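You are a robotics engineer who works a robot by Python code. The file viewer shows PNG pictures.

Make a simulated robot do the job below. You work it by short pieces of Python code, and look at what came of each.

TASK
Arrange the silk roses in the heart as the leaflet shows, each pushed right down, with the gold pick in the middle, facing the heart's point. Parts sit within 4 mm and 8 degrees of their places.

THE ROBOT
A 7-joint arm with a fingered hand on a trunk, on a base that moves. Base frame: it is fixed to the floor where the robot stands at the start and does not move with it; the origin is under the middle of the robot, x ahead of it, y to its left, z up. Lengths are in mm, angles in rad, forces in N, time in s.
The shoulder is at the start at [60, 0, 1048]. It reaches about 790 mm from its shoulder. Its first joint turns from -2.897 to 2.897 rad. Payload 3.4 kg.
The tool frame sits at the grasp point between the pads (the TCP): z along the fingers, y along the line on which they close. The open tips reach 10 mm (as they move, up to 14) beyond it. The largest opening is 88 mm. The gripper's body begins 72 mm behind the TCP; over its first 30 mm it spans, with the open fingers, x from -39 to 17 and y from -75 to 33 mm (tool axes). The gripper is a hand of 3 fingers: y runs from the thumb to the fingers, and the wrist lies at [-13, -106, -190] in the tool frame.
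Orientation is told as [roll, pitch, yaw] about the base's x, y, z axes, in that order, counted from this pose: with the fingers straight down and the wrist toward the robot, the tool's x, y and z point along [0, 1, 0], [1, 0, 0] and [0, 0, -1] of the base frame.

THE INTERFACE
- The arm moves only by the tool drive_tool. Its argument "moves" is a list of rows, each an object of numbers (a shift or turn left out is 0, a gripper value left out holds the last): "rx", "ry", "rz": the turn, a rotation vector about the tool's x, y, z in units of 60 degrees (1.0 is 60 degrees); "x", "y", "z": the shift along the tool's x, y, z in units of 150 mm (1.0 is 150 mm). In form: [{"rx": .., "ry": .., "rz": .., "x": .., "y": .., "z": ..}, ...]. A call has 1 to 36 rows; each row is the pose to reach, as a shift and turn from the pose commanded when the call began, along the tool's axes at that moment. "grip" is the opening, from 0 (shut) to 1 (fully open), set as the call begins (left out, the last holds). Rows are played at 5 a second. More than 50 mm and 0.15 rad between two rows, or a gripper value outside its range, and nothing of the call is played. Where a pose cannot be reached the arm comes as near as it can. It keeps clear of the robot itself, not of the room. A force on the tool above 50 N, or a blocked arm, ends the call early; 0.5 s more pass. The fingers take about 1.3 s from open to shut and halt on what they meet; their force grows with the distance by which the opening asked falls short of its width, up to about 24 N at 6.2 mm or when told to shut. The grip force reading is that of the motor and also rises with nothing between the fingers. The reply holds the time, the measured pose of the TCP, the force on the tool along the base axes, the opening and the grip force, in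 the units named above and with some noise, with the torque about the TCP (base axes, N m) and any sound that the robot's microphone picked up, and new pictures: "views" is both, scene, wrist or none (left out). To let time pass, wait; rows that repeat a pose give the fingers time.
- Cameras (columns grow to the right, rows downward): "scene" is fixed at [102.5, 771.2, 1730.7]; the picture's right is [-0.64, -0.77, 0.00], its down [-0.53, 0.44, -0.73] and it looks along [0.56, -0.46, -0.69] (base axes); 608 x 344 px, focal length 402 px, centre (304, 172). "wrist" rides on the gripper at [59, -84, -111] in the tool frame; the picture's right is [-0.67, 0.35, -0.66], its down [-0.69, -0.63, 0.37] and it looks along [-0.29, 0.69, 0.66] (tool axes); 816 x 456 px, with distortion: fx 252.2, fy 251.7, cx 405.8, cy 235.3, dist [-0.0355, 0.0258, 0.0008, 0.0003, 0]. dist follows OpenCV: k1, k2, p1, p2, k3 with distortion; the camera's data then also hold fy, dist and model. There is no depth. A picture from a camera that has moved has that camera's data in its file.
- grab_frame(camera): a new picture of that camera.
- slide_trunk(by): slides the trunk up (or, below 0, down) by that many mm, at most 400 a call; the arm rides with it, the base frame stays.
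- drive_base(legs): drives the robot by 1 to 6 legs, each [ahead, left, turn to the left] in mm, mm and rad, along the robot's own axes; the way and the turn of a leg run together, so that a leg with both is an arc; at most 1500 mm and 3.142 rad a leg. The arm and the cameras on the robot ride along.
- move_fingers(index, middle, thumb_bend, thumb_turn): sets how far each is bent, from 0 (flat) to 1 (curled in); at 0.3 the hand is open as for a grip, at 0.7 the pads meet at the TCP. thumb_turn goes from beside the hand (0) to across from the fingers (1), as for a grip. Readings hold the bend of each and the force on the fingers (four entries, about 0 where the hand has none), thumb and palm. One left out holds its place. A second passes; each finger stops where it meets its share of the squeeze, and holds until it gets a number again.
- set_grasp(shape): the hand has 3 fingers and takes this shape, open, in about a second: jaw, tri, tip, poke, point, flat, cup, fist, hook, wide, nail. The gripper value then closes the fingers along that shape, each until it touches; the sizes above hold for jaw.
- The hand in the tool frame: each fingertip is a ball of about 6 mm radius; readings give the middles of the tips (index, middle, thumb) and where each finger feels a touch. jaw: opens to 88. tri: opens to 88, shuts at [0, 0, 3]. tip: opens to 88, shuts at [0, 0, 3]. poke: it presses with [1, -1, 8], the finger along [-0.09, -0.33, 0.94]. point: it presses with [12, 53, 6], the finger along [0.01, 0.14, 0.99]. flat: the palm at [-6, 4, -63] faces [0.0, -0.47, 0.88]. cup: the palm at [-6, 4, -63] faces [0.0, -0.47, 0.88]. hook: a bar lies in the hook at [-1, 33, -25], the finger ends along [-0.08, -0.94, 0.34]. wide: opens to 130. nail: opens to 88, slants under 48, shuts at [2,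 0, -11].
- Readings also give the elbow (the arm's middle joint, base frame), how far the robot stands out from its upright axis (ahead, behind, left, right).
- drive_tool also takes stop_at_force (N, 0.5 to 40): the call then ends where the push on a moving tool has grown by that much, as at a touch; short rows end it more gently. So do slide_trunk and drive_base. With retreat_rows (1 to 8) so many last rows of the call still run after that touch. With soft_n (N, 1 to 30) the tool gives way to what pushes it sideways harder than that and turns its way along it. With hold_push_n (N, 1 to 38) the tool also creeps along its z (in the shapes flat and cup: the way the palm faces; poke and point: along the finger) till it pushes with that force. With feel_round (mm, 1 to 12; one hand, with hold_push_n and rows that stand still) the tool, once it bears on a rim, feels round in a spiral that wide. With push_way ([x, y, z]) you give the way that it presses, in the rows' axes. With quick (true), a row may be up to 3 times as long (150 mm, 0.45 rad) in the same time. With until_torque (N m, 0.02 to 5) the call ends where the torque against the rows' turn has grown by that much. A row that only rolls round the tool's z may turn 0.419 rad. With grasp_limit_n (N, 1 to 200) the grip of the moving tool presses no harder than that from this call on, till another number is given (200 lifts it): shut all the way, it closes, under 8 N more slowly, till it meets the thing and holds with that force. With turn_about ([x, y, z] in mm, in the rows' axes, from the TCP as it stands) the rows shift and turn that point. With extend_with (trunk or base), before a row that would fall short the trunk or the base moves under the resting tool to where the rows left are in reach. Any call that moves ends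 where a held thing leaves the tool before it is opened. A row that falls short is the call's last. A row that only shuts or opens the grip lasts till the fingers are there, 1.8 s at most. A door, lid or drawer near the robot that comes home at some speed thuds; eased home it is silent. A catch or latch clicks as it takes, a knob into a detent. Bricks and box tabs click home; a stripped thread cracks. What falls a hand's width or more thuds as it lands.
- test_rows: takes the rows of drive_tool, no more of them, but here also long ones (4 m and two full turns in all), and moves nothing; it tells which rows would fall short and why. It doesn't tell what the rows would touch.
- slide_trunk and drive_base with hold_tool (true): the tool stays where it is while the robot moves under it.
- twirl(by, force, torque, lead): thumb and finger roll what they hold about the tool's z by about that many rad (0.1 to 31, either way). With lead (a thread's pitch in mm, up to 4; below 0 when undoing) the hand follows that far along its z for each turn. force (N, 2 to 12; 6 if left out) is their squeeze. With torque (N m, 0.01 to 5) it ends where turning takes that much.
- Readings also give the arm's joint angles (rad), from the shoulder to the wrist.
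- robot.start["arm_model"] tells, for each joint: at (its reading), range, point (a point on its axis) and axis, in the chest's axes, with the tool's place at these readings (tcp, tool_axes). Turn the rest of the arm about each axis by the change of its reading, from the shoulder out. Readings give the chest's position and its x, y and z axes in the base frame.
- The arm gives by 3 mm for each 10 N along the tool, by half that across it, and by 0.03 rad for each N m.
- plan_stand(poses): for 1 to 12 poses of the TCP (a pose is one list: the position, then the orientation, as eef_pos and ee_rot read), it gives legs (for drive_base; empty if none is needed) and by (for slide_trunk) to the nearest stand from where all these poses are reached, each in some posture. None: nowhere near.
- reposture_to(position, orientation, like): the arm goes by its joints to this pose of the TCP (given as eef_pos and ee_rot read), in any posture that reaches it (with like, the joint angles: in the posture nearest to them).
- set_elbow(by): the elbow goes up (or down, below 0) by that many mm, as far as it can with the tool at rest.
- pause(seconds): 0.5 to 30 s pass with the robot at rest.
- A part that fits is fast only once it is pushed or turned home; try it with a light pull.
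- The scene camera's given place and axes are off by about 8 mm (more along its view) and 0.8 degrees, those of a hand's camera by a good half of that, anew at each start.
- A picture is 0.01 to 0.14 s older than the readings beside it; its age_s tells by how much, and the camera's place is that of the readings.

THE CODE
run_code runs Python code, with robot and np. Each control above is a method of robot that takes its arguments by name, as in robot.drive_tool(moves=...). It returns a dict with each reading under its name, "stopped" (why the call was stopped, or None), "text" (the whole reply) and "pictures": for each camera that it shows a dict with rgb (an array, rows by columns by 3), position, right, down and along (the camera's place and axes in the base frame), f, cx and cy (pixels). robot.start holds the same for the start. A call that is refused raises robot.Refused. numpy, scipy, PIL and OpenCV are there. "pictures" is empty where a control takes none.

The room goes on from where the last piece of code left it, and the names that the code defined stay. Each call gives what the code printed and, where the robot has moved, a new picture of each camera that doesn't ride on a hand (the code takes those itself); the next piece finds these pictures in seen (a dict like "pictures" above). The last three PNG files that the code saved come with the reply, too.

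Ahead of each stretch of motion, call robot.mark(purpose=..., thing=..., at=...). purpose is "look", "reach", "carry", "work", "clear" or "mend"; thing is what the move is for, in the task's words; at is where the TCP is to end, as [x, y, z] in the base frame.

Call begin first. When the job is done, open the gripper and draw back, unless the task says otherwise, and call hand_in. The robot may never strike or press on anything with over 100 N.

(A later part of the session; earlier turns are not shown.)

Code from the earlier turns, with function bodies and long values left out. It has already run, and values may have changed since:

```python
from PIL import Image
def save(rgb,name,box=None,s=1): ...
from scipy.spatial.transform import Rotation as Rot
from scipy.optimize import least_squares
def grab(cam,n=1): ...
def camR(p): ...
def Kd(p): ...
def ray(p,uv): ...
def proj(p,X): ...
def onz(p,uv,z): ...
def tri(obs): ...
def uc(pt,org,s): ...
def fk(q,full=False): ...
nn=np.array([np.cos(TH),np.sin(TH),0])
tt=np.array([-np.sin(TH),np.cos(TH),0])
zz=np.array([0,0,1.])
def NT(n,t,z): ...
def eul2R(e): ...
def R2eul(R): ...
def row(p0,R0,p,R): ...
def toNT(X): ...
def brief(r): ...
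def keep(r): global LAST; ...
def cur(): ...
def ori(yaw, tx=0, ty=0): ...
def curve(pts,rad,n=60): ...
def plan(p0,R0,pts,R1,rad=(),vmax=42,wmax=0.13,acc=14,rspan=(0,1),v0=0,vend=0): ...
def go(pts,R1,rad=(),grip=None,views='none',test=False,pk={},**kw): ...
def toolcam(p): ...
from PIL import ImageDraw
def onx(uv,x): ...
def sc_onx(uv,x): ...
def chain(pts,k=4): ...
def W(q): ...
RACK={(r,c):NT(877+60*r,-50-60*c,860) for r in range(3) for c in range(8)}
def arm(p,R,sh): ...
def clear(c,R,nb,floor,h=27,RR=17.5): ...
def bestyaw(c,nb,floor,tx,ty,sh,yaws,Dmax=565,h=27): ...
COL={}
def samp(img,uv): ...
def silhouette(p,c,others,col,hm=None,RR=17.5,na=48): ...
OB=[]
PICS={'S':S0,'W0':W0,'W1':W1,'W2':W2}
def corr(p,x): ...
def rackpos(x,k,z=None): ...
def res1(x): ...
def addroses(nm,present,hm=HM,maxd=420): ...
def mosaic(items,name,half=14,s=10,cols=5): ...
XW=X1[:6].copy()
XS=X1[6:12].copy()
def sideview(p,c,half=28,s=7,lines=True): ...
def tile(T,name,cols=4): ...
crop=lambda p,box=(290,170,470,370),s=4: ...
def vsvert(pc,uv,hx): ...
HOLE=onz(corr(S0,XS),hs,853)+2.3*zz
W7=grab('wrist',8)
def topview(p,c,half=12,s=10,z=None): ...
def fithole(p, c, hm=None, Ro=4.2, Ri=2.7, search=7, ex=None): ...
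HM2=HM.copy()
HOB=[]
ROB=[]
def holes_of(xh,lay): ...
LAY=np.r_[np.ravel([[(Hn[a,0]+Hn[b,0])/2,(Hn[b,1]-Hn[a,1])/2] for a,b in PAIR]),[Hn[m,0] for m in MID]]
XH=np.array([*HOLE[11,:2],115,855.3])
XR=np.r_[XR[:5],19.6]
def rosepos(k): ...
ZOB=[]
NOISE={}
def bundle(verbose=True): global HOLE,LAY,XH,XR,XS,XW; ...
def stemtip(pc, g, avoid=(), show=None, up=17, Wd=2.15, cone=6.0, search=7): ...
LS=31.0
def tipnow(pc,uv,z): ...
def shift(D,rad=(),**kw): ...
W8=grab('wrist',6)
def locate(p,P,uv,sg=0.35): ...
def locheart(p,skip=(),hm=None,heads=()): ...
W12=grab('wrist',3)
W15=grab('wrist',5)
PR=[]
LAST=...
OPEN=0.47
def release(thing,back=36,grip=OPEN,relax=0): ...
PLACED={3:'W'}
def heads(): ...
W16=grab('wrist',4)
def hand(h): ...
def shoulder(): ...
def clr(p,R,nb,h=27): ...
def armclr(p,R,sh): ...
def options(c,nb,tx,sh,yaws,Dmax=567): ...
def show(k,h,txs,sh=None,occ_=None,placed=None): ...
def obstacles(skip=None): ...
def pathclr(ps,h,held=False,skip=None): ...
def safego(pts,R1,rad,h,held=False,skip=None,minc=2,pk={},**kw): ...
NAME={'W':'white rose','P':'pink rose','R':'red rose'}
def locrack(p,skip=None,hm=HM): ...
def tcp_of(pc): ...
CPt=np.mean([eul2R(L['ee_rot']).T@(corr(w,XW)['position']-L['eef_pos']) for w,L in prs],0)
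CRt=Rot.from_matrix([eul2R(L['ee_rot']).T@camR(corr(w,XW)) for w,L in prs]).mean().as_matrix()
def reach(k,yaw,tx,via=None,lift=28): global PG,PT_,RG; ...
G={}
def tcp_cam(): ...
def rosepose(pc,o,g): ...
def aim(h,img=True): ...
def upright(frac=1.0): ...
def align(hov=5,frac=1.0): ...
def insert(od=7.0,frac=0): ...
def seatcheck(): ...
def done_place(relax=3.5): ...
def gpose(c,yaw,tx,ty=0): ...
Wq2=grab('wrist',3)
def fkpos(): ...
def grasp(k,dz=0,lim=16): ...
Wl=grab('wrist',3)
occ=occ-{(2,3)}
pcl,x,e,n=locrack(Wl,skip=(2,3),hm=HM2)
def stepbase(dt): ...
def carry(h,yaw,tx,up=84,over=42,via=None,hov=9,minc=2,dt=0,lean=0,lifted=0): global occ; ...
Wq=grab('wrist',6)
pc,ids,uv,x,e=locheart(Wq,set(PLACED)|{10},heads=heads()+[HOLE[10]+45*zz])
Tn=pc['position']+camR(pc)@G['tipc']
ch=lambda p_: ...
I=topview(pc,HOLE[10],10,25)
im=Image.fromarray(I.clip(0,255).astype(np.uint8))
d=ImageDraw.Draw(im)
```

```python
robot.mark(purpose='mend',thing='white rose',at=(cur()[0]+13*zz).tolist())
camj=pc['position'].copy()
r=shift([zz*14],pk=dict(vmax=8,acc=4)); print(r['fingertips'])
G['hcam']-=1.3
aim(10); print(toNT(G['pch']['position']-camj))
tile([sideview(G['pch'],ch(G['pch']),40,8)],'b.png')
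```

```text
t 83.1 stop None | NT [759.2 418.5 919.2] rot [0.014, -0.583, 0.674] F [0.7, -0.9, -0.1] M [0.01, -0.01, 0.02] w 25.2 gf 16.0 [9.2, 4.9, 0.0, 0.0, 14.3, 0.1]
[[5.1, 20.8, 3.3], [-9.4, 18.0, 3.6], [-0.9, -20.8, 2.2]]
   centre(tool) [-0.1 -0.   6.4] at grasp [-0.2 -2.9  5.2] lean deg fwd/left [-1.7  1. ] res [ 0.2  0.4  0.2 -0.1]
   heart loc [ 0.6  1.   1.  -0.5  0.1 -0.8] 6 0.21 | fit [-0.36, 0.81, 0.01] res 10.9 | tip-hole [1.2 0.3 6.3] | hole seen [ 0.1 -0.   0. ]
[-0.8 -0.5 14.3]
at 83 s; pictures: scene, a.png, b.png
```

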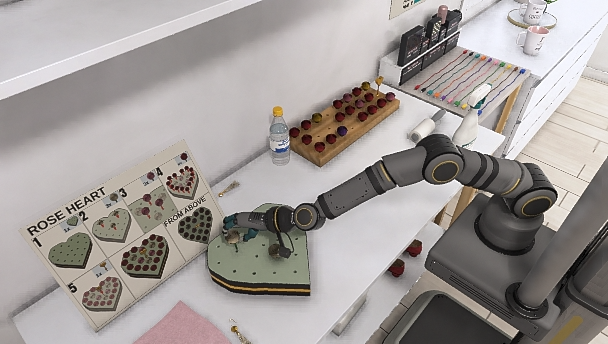

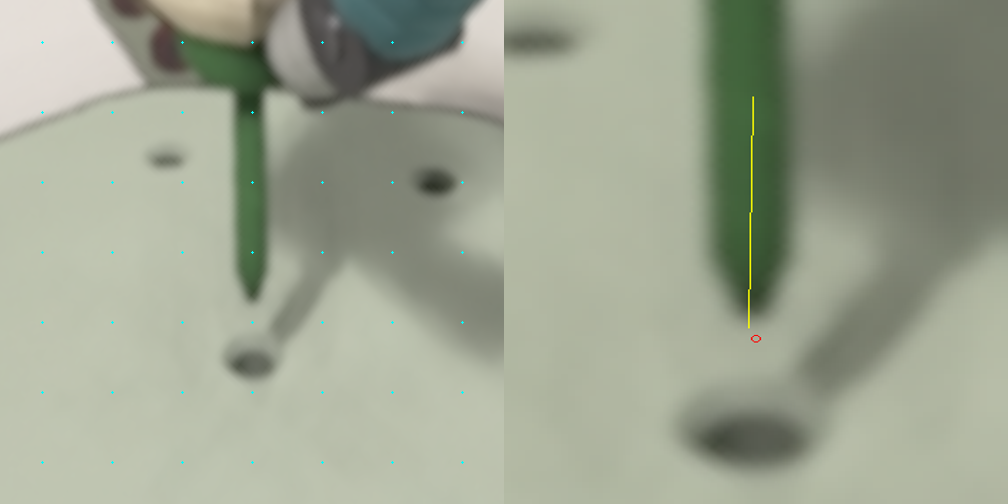

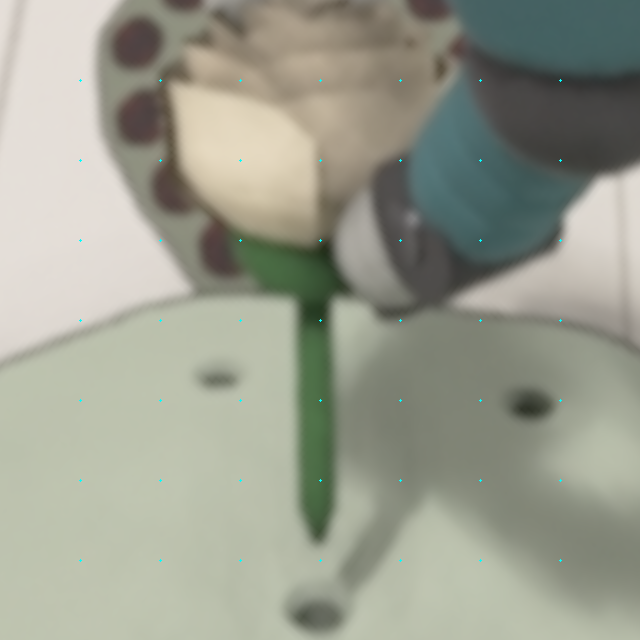

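```python
def addheart(nm,p,skip,hd,hm=None):
    pc,ids,uv,x,e=locheart(p,skip,hm,heads=hd); PICS[nm]=dict(p,rgb=p['rgb'].astype(np.float32))
    global HOB; HOB=[o for o in HOB if o[0]!=nm]+[(nm,i,u,0) for i,u in zip(ids,uv)]; print(nm,ids,round(e,2))
h3=[HOLE[3]+20*zz]; h13=h3+[HOLE[13]+20*zz]
addheart('W8',W8,(3,),[]); addheart('W15',W15,(),[]); addheart('W16',W16,(3,),h3); addheart('W12',W12,(3,),h3); addheart('PR0',PR[0],(3,),h3)
addheart('Wr13',G['Wr'],(3,13),h13); addheart('Wh10',G['Wh'],(3,13),h13); addheart('Wj10',Wq,(3,13,10),h13)
import inspect
src_b=None
def bundle(verbose=True):
    global XW,XS,XR,XH,LAY,HOLE
    names=sorted({o[0] for o in OB+HOB+ROB}-{'S'}); by={n:[] for n in names+['S']}
    for o in OB: by[o[0]].append(('r',o[1],o[2],0.25 if o[0]=='S' else 0.4+150/np.linalg.norm(rosepos(o[1])-PICS[o[0]]['position'])))
    for o in ROB: by[o[0]].append(('k',o[1],o[2],0.4))
    for o in HOB: by[o[0]].append(('h',o[1],o[2],0.2 if o[0]=='S' else 0.1+30/np.linalg.norm(HOLE[o[1]]-PICS[o[0]]['position'])))
    UV={n:np.array([o[2] for o in by[n]]) for n in by}; SG={n:np.array([o[3] for o in by[n]])[:,None] for n in by}
    def f(x):
        xw,xs,xr,xh,lay=x[:6],x[6:12],x[12:18],x[18:22],x[22:42]; P=holes_of(xh,lay); r=[]
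        for i,n in enumerate(names+['S']):
            pc=corr(PICS[n],xs if n=='S' else xw+x[42+6*i:48+6*i])
            X=[P[k] if t=='h' else rackpos(xr,k)+(xr[5]*zz if t=='r' else 0) for t,k,_,_ in by[n]]
            r.append(((proj(pc,X)-UV[n])/SG[n]).ravel())
        nz=x[42:].reshape(-1,6)
        return np.r_[np.concatenate(r),xw[:3]/3,xw[3:]/6,xs[:3]/6,xs[3:]/10,(xr[4]-60)/0.05,(xr[3]-837.7)/1.0,lay[17],(nz[:,:3]/0.7).ravel(),(nz[:,3:]/1.2).ravel(),[(xh[3]-z)/s for z,s in ZOB]]
    s=least_squares(f,np.r_[XW,XS,XR,XH,LAY,np.ravel([NOISE.get(n,np.zeros(6)) for n in names])],loss='soft_l1',max_nfev=15); x=s.x
    XW,XS,XR,XH,LAY=x[:6],x[6:12],x[12:18],x[18:22],x[22:42]; HOLE=holes_of(XH,LAY)
    for i,n in enumerate(names): NOISE[n]=x[42+6*i:48+6*i]
    sd=np.sqrt(np.diag(np.linalg.inv(s.jac.T@s.jac)))
    if verbose:
        print('XW',XW,sd[:6]); print('XS',XS); print('XR',XR,sd[12:18]); print('XH',XH,sd[18:22]); print('rms',np.sqrt(np.mean(s.fun**2)),'LAY',LAY,sd[25])
        for n in names: print(n,NOISE[n],end='; ')
        print()
OLD=(XW.copy(),XR.copy(),XH.copy(),LAY.copy(),HOLE.copy()); bundle()
```

```text
W8 [1, 4, 5, 6, 7, 8, 9, 10, 11, 12, 13, 14, 15, 16, 17, 18] 0.13
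W15 [1, 3, 4, 5, 6, 7, 8, 9, 10, 11, 12, 13, 14, 15, 16, 17, 18] 0.18
W16 [4, 5, 6, 7, 8, 9, 10, 11, 12, 13, 14, 15, 16, 17, 18] 0.18
W12 [1, 4, 5, 6, 7, 8, 9, 10, 11, 12, 13, 15, 16, 17, 18] 0.21
PR0 [1, 4, 5, 6, 7, 8, 9, 10, 11, 12, 13, 14, 15, 16, 17, 18] 0.18
Wr13 [7, 8, 14, 16, 17, 18, 19] 0.14
Wh10 [2, 6, 9, 10, 12, 15, 16] 0.2
Wj10 [2, 6, 9, 12, 15, 16] 0.24
XW [ 0.1  0.3 -0.6  1.3 -1.9 -3.1] [1.2 1.3 1.1 1.3 1.2 1. ]
XS [-0.9 -1.7 -4.5 -0.  -3.2  4.7]
XR [878.7  62.8 124.9 837.3  60.   19.7] [1.3 1.5 1.9 1.  0.  0.4]
XH [671.6 445.5 105.7 855.8] [1.2 1.4 1.7 1.3]
rms 0.6569309523758636 LAY [  83.4   87.6   41.7  117.5   83.3   36.9   35.7   62.7   -8.   105.5  -13.9   36.8  -48.7   74.6  -83.4   37.8   47.7   -0.   -49.6 -119. ] 0.4149648709884176
PR0 [ 0.5  0.4 -0.3  0.1 -0.1 -0.2]; W0 [ 0.  -0.1 -0.1  0.5 -0.3 -0.1]; W1 [ 0.1  0.   0.  -0.3  0.4  0.1]; W12 [-0.3 -0.4  1.3  0.1 -0.3 -0.3]; W15 [ 0.5 -0.6  0.3  0.4 -0.3 -0.4]; W16 [-0.5  0.3 -0.1  0.  -0.3 -0.2]; W2 [ 0.1 -0.2  0.   0.4  0.2 -0.1]; W3 [ 0.1 -0.  -0.3 -0.3  0.8  0.1]; W6 [-0.4 -0.1  0.5  0.3 -0.4  0. ]; W7 [-0.4 -1.1 -0.3 -0.6 -0.6  0.4]; W8 [-1.   0.4 -0.8 -0.5 -0.1  0.2]; Wh10 [ 0.3 -0.1  0.4 -0.   0.1  0. ]; Wj10 [ 0.6  0.8  0.4 -0.1  0.1 -0.2]; Wr13 [ 0.4  1.1 -0.9 -0.2  0.1 -0.1];
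at 83 s; pictures: none, as the robot has not moved
```

```python
LS=31.4; LT=LS+19.7
G['hcam']+=0.6+0.3
aim(10); align(hov=2.0,frac=0.5); aim(10)
```

```text
centre(tool) [-0.3 -0.1  7.3] at grasp [-0.3 -3.1  5.6] lean deg fwd/left [-0.7  0.5] res [ 0.2  0.3  0.1 -0.1]
   heart loc [ 0.2 -0.2  0.5 -0.7  0.5  0.3] 6 0.13 | fit [-0.02, 0.03, 0.01] res 10.0 | tip-hole [2.5 0.4 5.4] | hole seen [ 0.1 -0.1  0. ]
t 84.1 stop None | NT [755.1 418.6 915.2] rot [0.0, -0.584, 0.678] F [0.4, -0.3, -0.4] M [0.02, 0.01, -0.02] w 24.9 gf 15.4 [10.0, 5.2, 0.1, 0.0, 14.9, 0.0]
   centre(tool) [-0.1  1.   7.4] at grasp [-0.3 -3.1  5.6] lean deg fwd/left [-3.   1.2] res [ 0.3  0.4  0.2 -0.1]
   heart loc [ 1.3 -0.  -0.5 -0.1 -0.1 -1.4] 5 0.15 | fit [-0.22, -0.48, -0.01] res 9.3 | tip-hole [-2.  -0.5  1.8] | hole seen [ 0.8 -0.8  0. ]
at 84 s; pictures: scene, a.png
```

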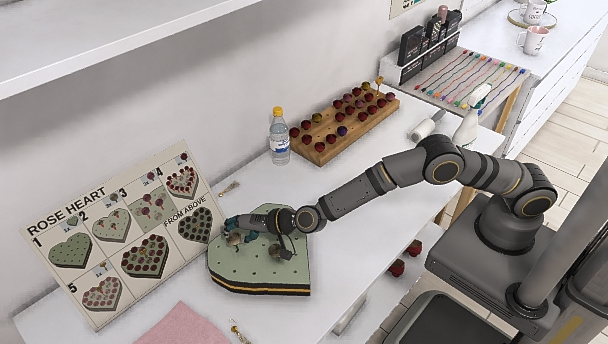

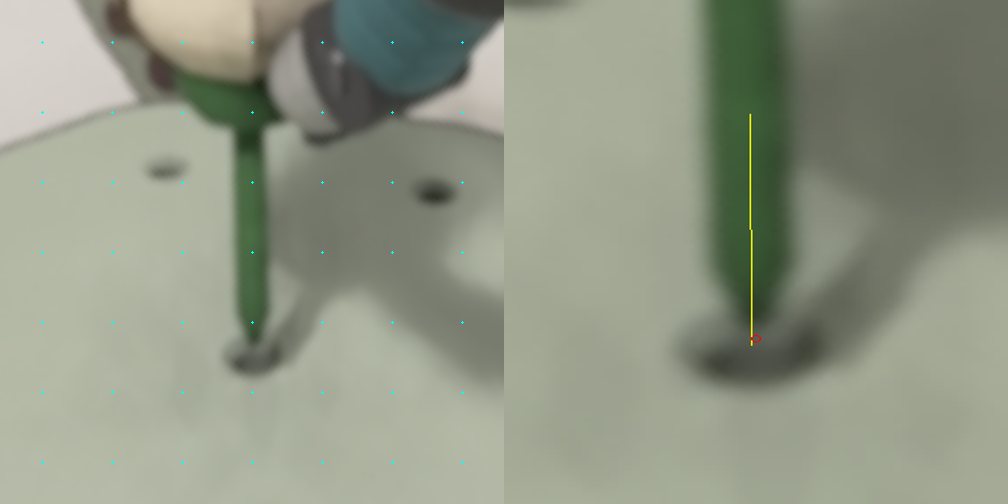

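```python
def insert(od=8.0,frac=0,gain=1.0,stop=9):
    h=G['h']; p,R=cur(); Q=upright(frac) if frac else np.eye(3); R1=Q@R; T0=G['T']; off=(HOLE[h]-T0)*[gain,gain,0]
    hv=T0[2]-HOLE[h,2]; G['camseat']=HOLE[h,2]-LS+(Q@(G['pch']['position']-T0))[2]
    robot.mark(purpose='work',thing=NAME.get(COL[G['k']],'gold pick'),at=(p+off-(hv+LS)*zz).tolist())
    rows=[]; lat=np.linalg.norm(off)+50*np.linalg.norm(Rot.from_matrix(Q).as_rotvec())
    n0=max(1,int(np.ceil(hv/4)),int(np.ceil(lat/2.5)))
    zs=list(np.linspace(hv,0,n0+1)[1:])+[-3,-6,-9,-13,-17.8,-22.6,-27,-LS+0.5]+list(np.linspace(-LS+0.5,-(LS+od),4)[1:])
    for i,z in enumerate(zs):
        s=min(1,(i+1)/n0); Qi=Rot.from_rotvec(Rot.from_matrix(Q).as_rotvec()*s).as_matrix()
        tip=T0+off*s; tip[2]=HOLE[h,2]+z
        rows.append(row(p,R,p+tip+Qi@(G['pt']-T0)-G['pt'],Qi@R))
    t=robot.test_rows(moves=rows)['text']; assert t.startswith('every row'),t
    r=keep(robot.drive_tool(moves=rows,views='none',stop_at_force=stop))
    dz=seatcheck(); pc=G['pcs']; print('   rigid tip-hole at end',toNT(pc['position']+camR(pc)@G['tipc']-HOLE[h])); return dz
def seatcheck():
    h=G['h']; Wq=grab('wrist',3); pc,ids,uv,x,e=locheart(Wq,set(PLACED)|{h},heads=heads()+[HOLE[h]+20*zz]); G['pcs']=pc
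    dz=pc['position'][2]-G['camseat']; print('   seat: camera vs expected %.1f'%dz,'(reading %.1f)'%(tcp_cam()[2]-G['camseat']),x,len(ids))
    G['seatim']=sideview(pc,HOLE[h]+15*zz,32,8); tile([G['seatim']],'b.png'); return dz
G['T']=G['T']+0.7*nn+0.2*tt; G['tipc']=camR(G['pch']).T@(G['T']-G['pch']['position'])
dz=insert(gain=0.6)
```

```text
t 85.9 stop stopped in row 7: the force on the tool changed by as much as was asked; the commanded pose now lies on the row's line, as far along as the tool got | NT [756.8 419.5 906.8] rot [0.003, -0.585, 0.677] F [0.8, 1.3, 1.3] M [-0.01, -0.01, 0.0] w 26.8 gf 16.4 [10.9, 5.2, 0.0, 0.0, 15.1, 0.0]
   seat: camera vs expected 25.4 (reading 25.7) [ 1.  -0.3 -0.1 -1.   0.7 -0.1] 5
   rigid tip-hole at end [ 0.3  0.5 -6. ]
at 86 s; pictures: scene, b.png
```

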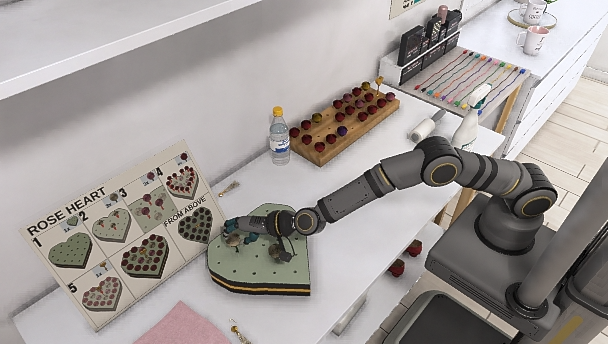

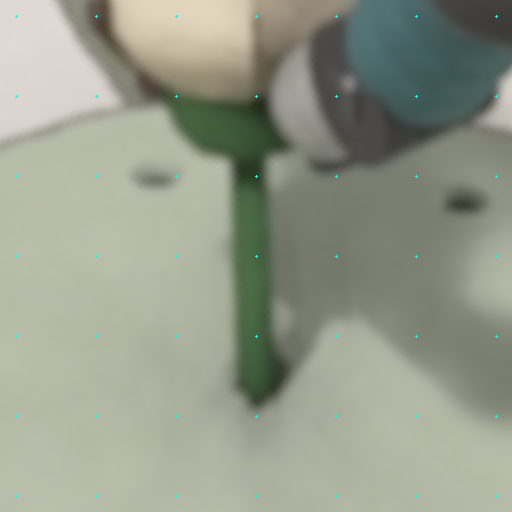

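```python
Wj=grab('wrist',10); pcj,ids,uv,x,e=locheart(Wj,set(PLACED)|{10},heads=heads()+[HOLE[10]+45*zz]); print(ids,x,e,toNT(pcj['position']))
def big(pc,c,half=12,s=25):
    im=sideview(pc,c,half,s,False); d=ImageDraw.Draw(im); v=c-pc['position']; h=np.cross(v,zz); h/=np.linalg.norm(h); nr=np.cross(zz,h)
    for a in np.arange(0,6.28,0.3):
        X=HOLE[G['h']]+4.2*(np.cos(a)*nn+np.sin(a)*tt); w=X-pc['position']; X=pc['position']+w*(v@nr)/(w@nr)
        u=((X-c)@h+half)*s,(half-(X-c)[2])*s; d.ellipse([u[0]-1.5,u[1]-1.5,u[0]+1.5,u[1]+1.5],fill='cyan')
    return im
tile([big(G['pch'],HOLE[10]+3*zz),big(pcj,HOLE[10]+3*zz)],'a.png')
tile([sideview(G['pch'],ch(G['pch']),40,8),sideview(pcj,ch(pcj),40,8)],'b.png')
print(LAST['fingertips'],LAST['touch'])
```

```text
[2, 6, 12, 15, 17] [ 1.  -0.3 -0.1 -1.   0.7 -0.1] 0.16760247972251066 [614.1 399.5 952.4]
[[4.6, 22.3, 3.4], [-10.2, 18.5, 3.4], [-0.8, -18.8, 0.3]] [[5.2, 19.3, 4.0], [-7.9, 16.1, 4.7], [-0.8, -14.6, 2.5]]
at 86 s; pictures: a.png, b.png
```

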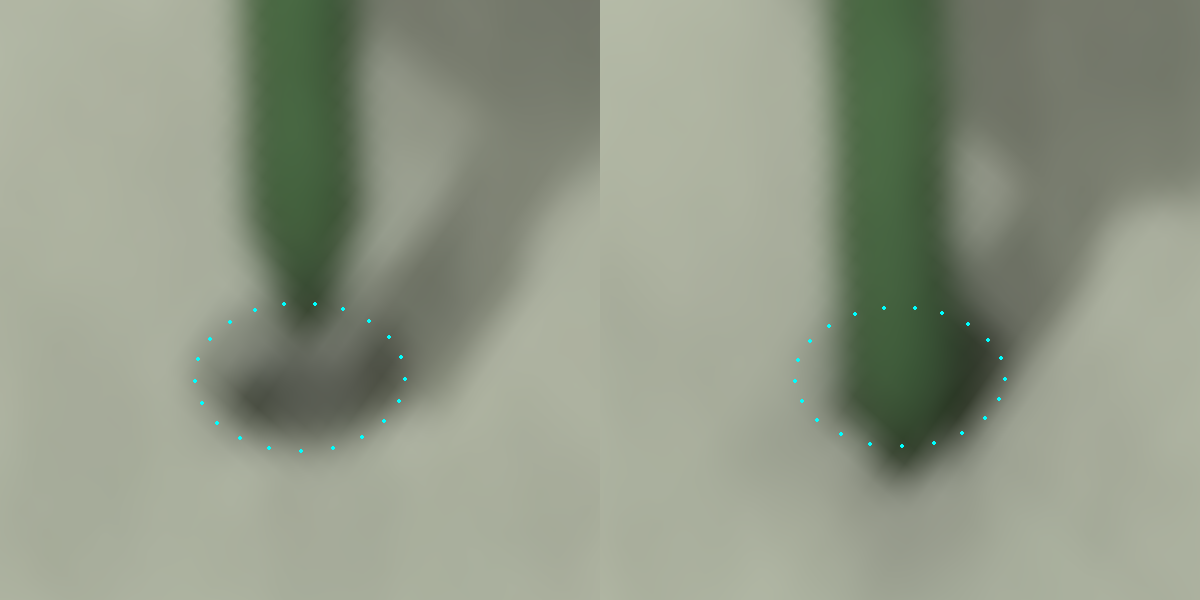

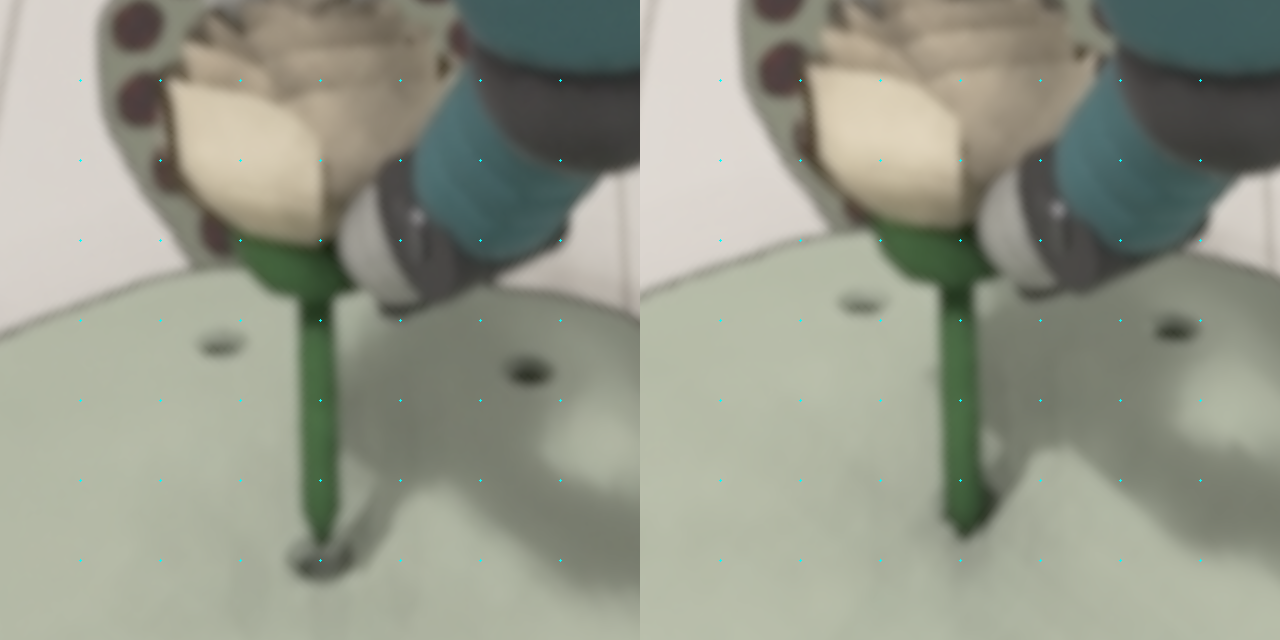

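```python
def tv(p,h,skip,hd,half=30,s=8):
    pc=locheart(p,skip,heads=hd)[0]; c=HOLE[h]+12*nn-4*tt
    I=topview(pc,c,half,s); I=(I-40)*1.6; im=Image.fromarray(I.clip(0,255).astype(np.uint8)); d=ImageDraw.Draw(im)
    u=((half-4)*s,(half+12)*s)
    d.ellipse([u[0]-4.2*s,u[1]-4.2*s,u[0]+4.2*s,u[1]+4.2*s],outline='cyan'); d.line([u[0]-3,u[1],u[0]+3,u[1]],fill='red'); d.line([u[0],u[1]-3,u[0],u[1]+3],fill='red')
    return im
tile([tv(W7,3,(),[]),tv(W8,3,(3,),[]),tv(W15,3,(3,),[]),tv(PICS['Wh10'],10,(3,13,10),h13),tv(G['Wh'],10,(3,13,10),h13),tv(Wj,10,(3,13,10),h13)],'a.png',3)
print(toNT(pcl['position']-G['pc']['position']))
tile([sideview(pcl,rackpos(XR,(2,3))+30*zz,45,9)],'b.png')
```

```text
[-0.8 -0.1 44.3]
at 86 s; pictures: a.png, b.png
```

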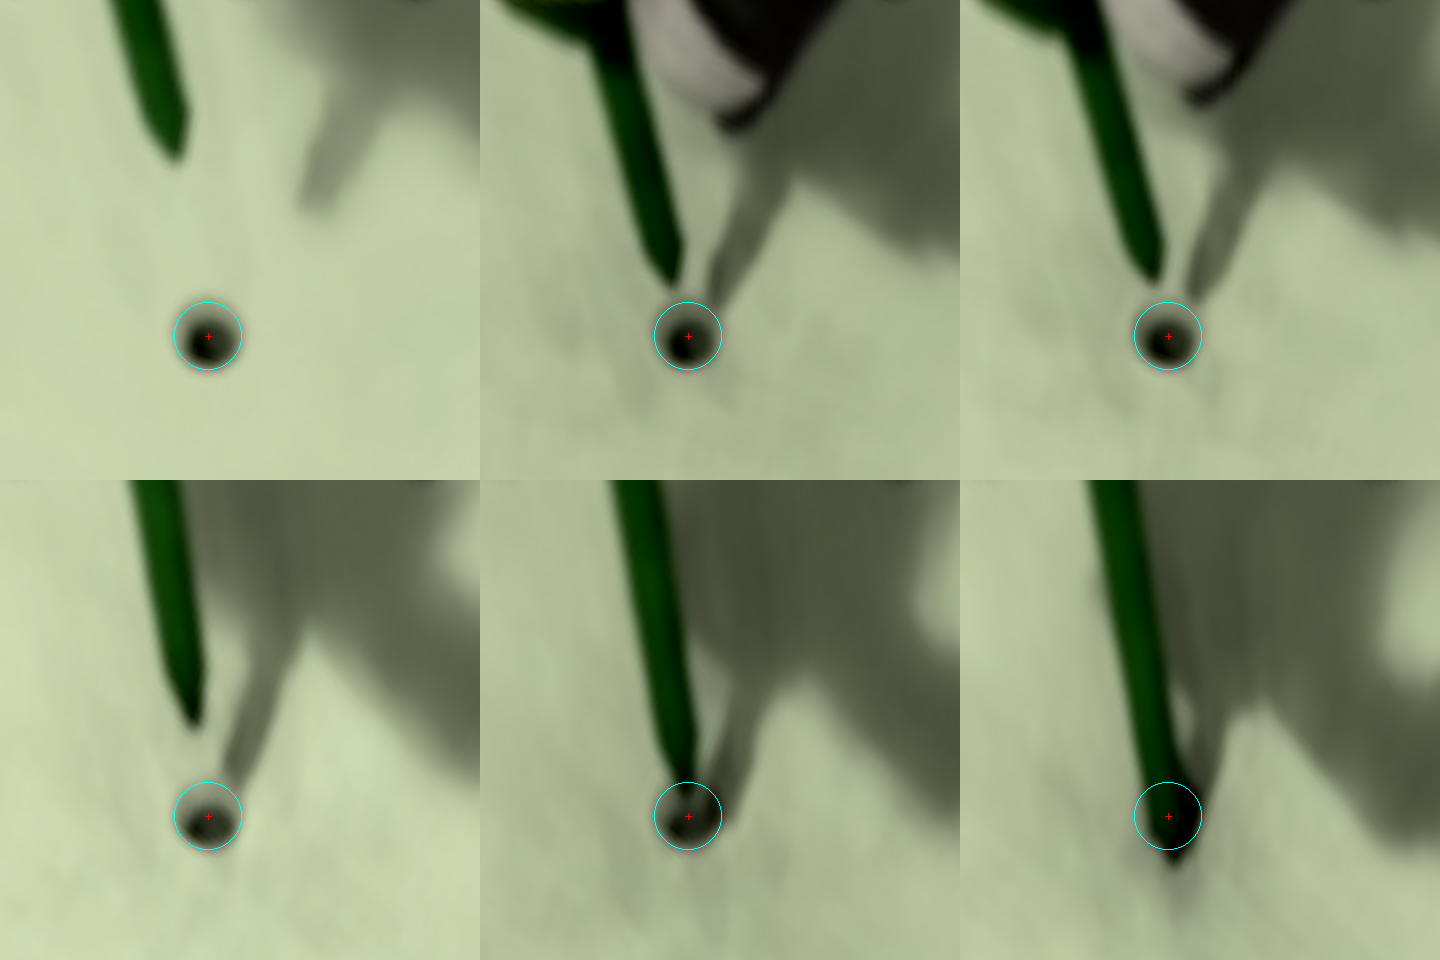

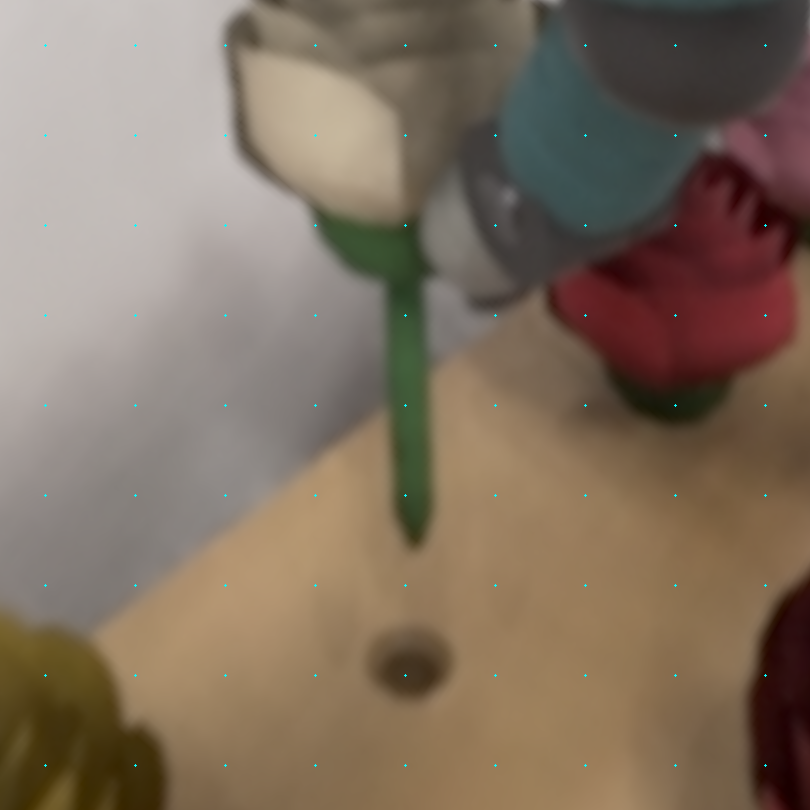

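```python
robot.mark(purpose='mend',thing='white rose',at=(cur()[0]+9*zz+4*nn).tolist())
tip_old=G['tipc'].copy(); Wprev=G['Wh']; pcprev=G['pch']
r=shift([zz*5,zz*9+4.5*nn+0.3*tt],rad=[3],pk=dict(vmax=6,acc=4)); print(r['fingertips'])
G['hcam']-=2.8
aim(10); print('camera moved',toNT(G['pch']['position']-pcj['position']))
cf=lambda p_: p_['position']+camR(p_)@(tip_old+G['ac']*28)
tile([sideview(pcprev,cf(pcprev),32,8),sideview(pcj,cf(pcj),32,8),sideview(G['pch'],cf(G['pch']),32,8)],'b.png')
tile([tv(G['Wh'],10,(3,13,10),h13)],'c.png')
```

```text
t 87.2 stop None | NT [760.5 419.8 915.2] rot [0.003, -0.583, 0.681] F [-0.8, -0.1, 0.3] M [0.03, -0.05, -0.02] w 25.6 gf 15.9 [10.0, 5.0, 0.0, 0.0, 14.9, 0.1]
[[4.5, 20.6, 3.6], [-10.2, 18.5, 3.4], [-1.5, -19.0, 2.4]]
   centre(tool) [0.5 1.2 4.2] at grasp [-0.3 -3.1  5.6] lean deg fwd/left [-5.4  0.6] res [ 0.7  1.1  0.4 -0.2]
   heart loc [ 0.4  0.4  0.2 -0.1 -0.4 -0.4] 6 0.16 | fit [1.36, 0.01, -0.03] res 10.4 | tip-hole [ 0.  -1.7  5. ] | hole seen [ 0.1 -0.3  0. ]
camera moved [ 3.7 -0.5  8.1]
at 87 s; pictures: scene, a.png, b.png, c.png
```

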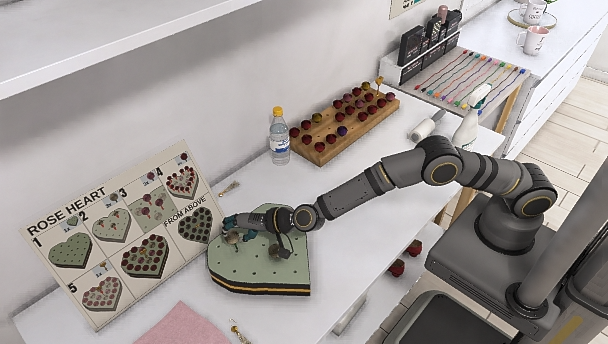

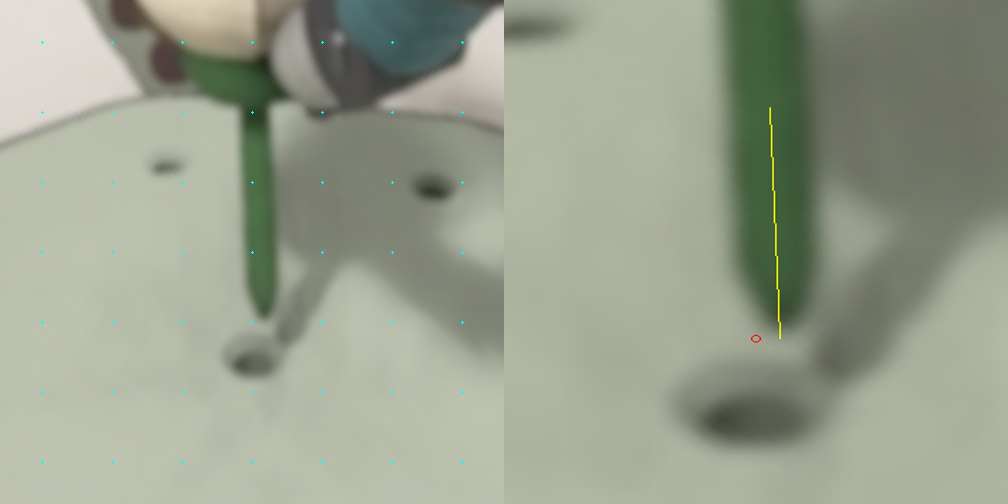

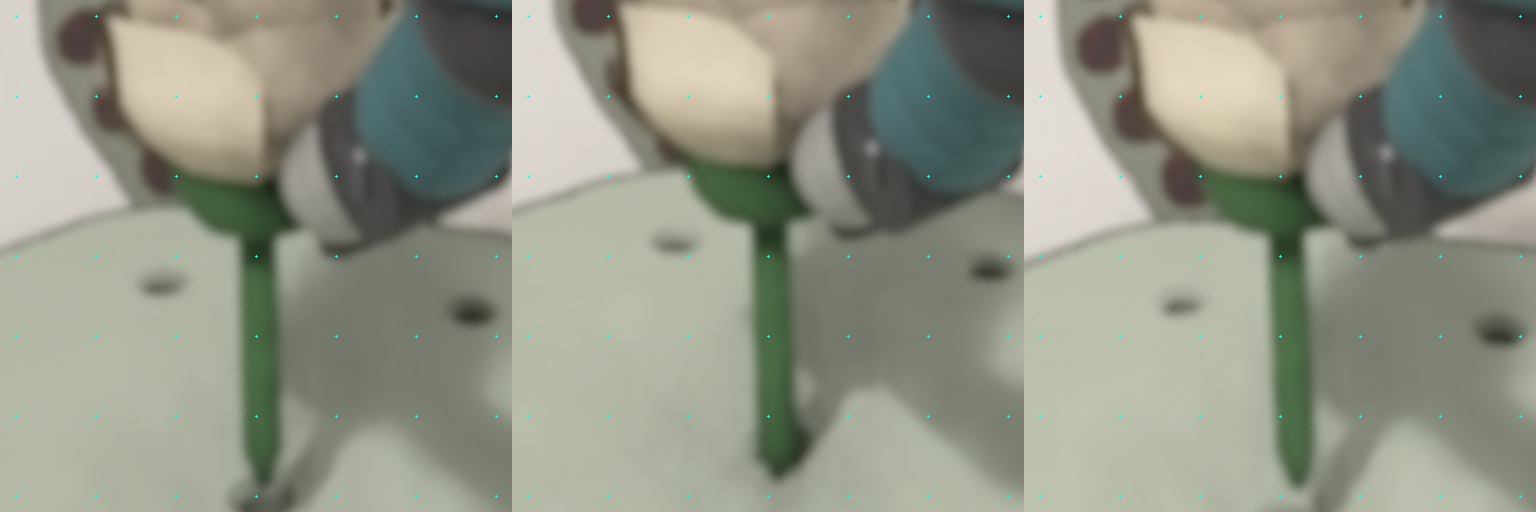

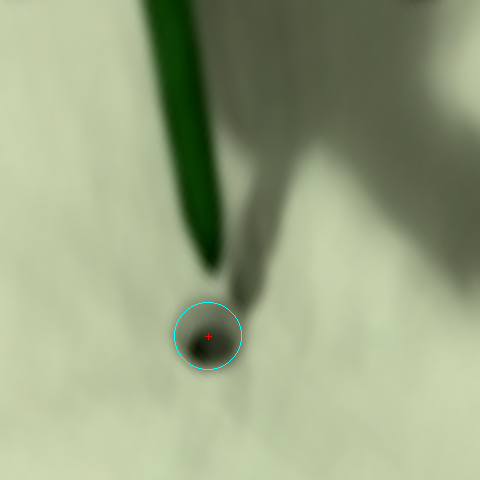

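```python
def align(hov=5,frac=1.0,off=np.zeros(3)):
    Q=upright(frac); p,R=cur(); pn=HOLE[G['h']]+off+hov*zz+Q@(G['pt']-G['T'])
    r=go([p+pn-G['pt']],Q@R,pk=dict(vmax=10,acc=5,wmax=0.06)); assert isinstance(r,dict)
    G['hcam']+=(Q@(G['pch']['position']-G['T']))[2]-(G['pch']['position']-G['T'])[2]
align(hov=5,frac=0.9,off=1.0*nn); aim(10)
tile([tv(G['Wh'],10,(3,13,10),h13),sideview(G['pch'],ch(G['pch']),30,8)],'c.png')
```

```text
t 88.1 stop None | NT [757.  419.5 914.4] rot [-0.01, -0.664, 0.688] F [-0.9, 0.4, -0.5] M [0.03, -0.02, 0.0] w 25.6 gf 15.4 [10.0, 5.0, 0.1, 0.0, 14.8, 0.0]
   centre(tool) [0.5 1.2 3.7] at grasp [-0.3 -3.1  5.6] lean deg fwd/left [-1.8  1.2] res [ 0.7  1.1  0.5 -0.3]
   heart loc [ 0.2  0.4  0.3 -0.8 -0.1  0.3] 7 0.21 | fit [-0.02, -0.3, -0.01] res 10.6 | tip-hole [-0.1 -0.2  5.4] | hole seen [ 0.1 -0.1  0. ]
at 88 s; pictures: scene, a.png, c.png
```

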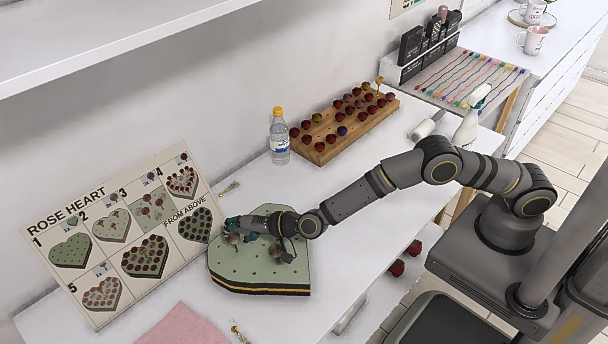

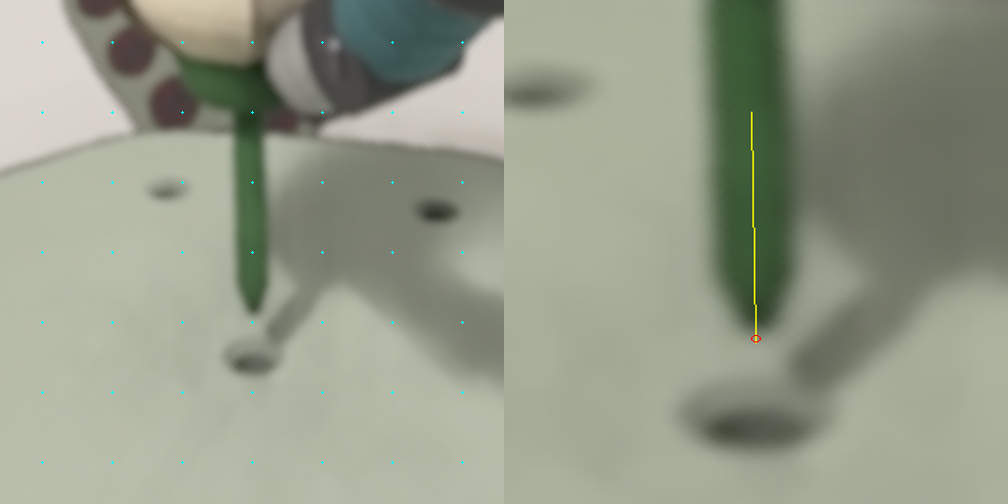

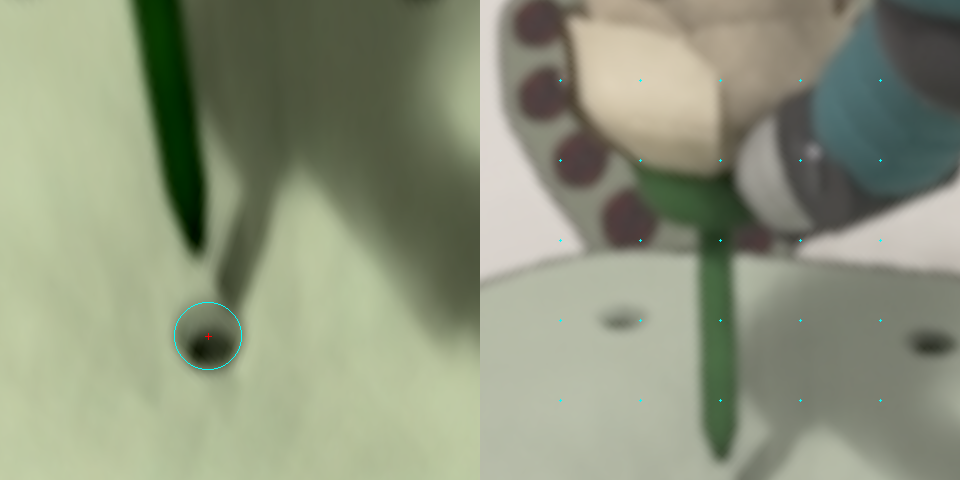

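```python
G['T']=G['T']-0.9*nn; G['pt']=G['pt']
dz=insert(stop=6,od=8)
```

```text
t 91.1 stop stopped in row 13: the force on the tool changed by as much as was asked; the commanded pose now lies on the row's line, as far along as the tool got | NT [756.6 419.8 880.1] rot [-0.016, -0.669, 0.691] F [-1.6, -0.5, 1.0] M [0.01, -0.03, -0.02] w 25.3 gf 15.6 [9.9, 4.9, 0.0, 0.1, 15.2, 0.0]
   seat: camera vs expected 0.8 (reading 1.5) [ 0.1  1.2  0.1 -0.1 -0.6 -0.1] 5
   rigid tip-hole at end [  0.1   0.1 -29.9]
at 91 s; pictures: scene, b.png
```

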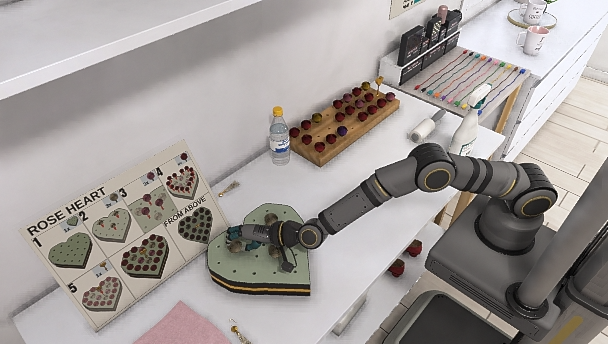

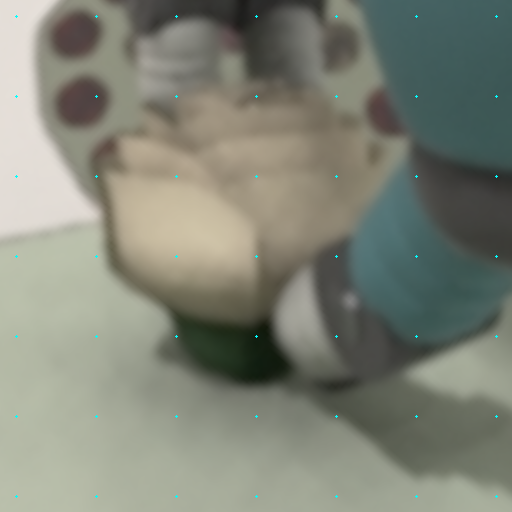

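```python
def press(d=7.5):
    p,R=cur(); r=keep(robot.drive_tool(moves=[row(p,R,p-zz*d*s,R) for s in (.4,.75,1)],views='none',stop_at_force=14)); print('   touch',r.get('touch')); return seatcheck()
dz=press()
```

```text
t 92.0 stop None | NT [756.8 420.5 878.4] rot [-0.015, -0.676, 0.688] F [-2.2, -0.8, 8.8] M [0.01, -0.04, 0.01] w 25.0 gf 16.4 [12.1, 7.0, 0.0, 0.0, 15.0, 0.0]
   touch [[5.4, 18.1, 3.6], [-6.9, 15.7, 6.9], [0.3, -15.3, 2.5]]
   seat: camera vs expected -1.8 (reading -1.1) [ 0.7  0.5  0.4 -0.8  0.6 -0.1] 3
at 92 s; pictures: scene, b.png
```

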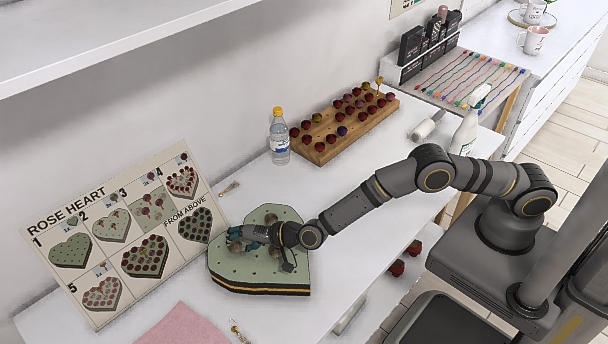

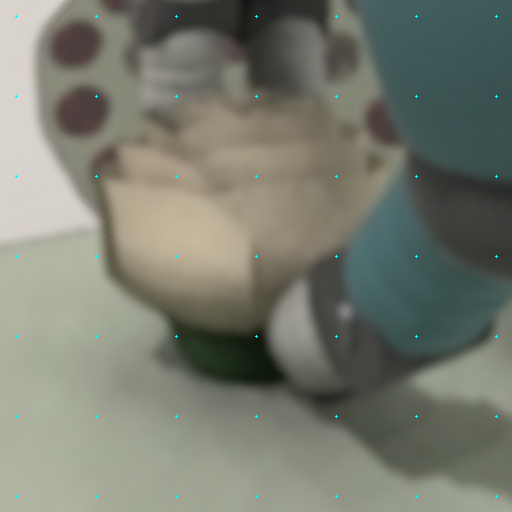

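```python
def done_place(relax=3.5,grip=OPEN):
    h=G['h']; r=release(NAME[COL[G['k']]],relax=relax,grip=grip); PLACED[h]=COL[G['k']]
    Wq=grab('wrist',3); pc,ids,uv,x,e=locheart(Wq,PLACED,heads=heads()); G['Wr']=Wq; G['pcr']=pc
    tile([G['seatim'],sideview(pc,HOLE[h]+15*zz,32,8)],'b.png'); print('   after',x,len(ids),round(e,2))
Wpre23,Wg23=G['Wpre'],G['W']
done_place(relax=5,grip=0.40)
occ=occ|{(2,3)}
for nm,Wq in (('hover',Wq2),('pre',Wpre23),('closed',Wg23),('lift',Wl)):
    if nm=='lift': occ=occ-{(2,3)}
    pc=corr(Wq,XW); out=[]
    for k in RACK:
        if k in occ or k==(1,7): continue
        o=fithole(pc,rackpos(XR,k),HM2,search=5)
        if o and o[2]<0.1: out.append((k,np.round(toNT(o[1]-rackpos(XR,k))[:2],1).tolist(),round(o[2],2),round(o[3]+o[4],2)))
    print(nm,toNT(pc['position']),out, 'locrack',toNT(locrack(Wq,skip=(2,3),hm=HM2)[0]['position']))
save(Wl['rgb'],'a.png',None,1.5)
```

```text
t 93.8 stop None | NT [739.2 407.6 905.2] rot [-0.016, -0.67, 0.689] F [-1.1, 0.1, -0.6] M [-0.01, 0.01, -0.02] w 33.5 gf 0.1 [0.0, 0.0, 0.0, 0.0, 0.0, 0.0]
   after [ 0.7  0.7 -0.2 -0.  -0.3  0.1] 6 0.16
hover [ 890.1 -108.7  943.6] [((1, 2), [-1.2, -1.0], np.float64(0.08), np.float64(0.76))] locrack [ 891.  -107.5  943. ]
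pre [ 909.7 -116.5  914.5] [((1, 2), [-0.9, 0.2], np.float64(0.09), np.float64(0.79))] locrack [ 909.9 -116.3  914.5]
closed [ 909.4 -116.6  914.2] [((1, 2), [-1.2, 0.3], np.float64(0.09), np.float64(0.79))] locrack [ 909.6 -116.5  914.4]
lift [ 908.7 -116.7  958.8] [((2, 3), [-0.3, -1.3], np.float64(0.06), np.float64(0.72))] locrack [ 908.7 -116.7  958.8]
at 94 s; pictures: scene, b.png, a.png
```

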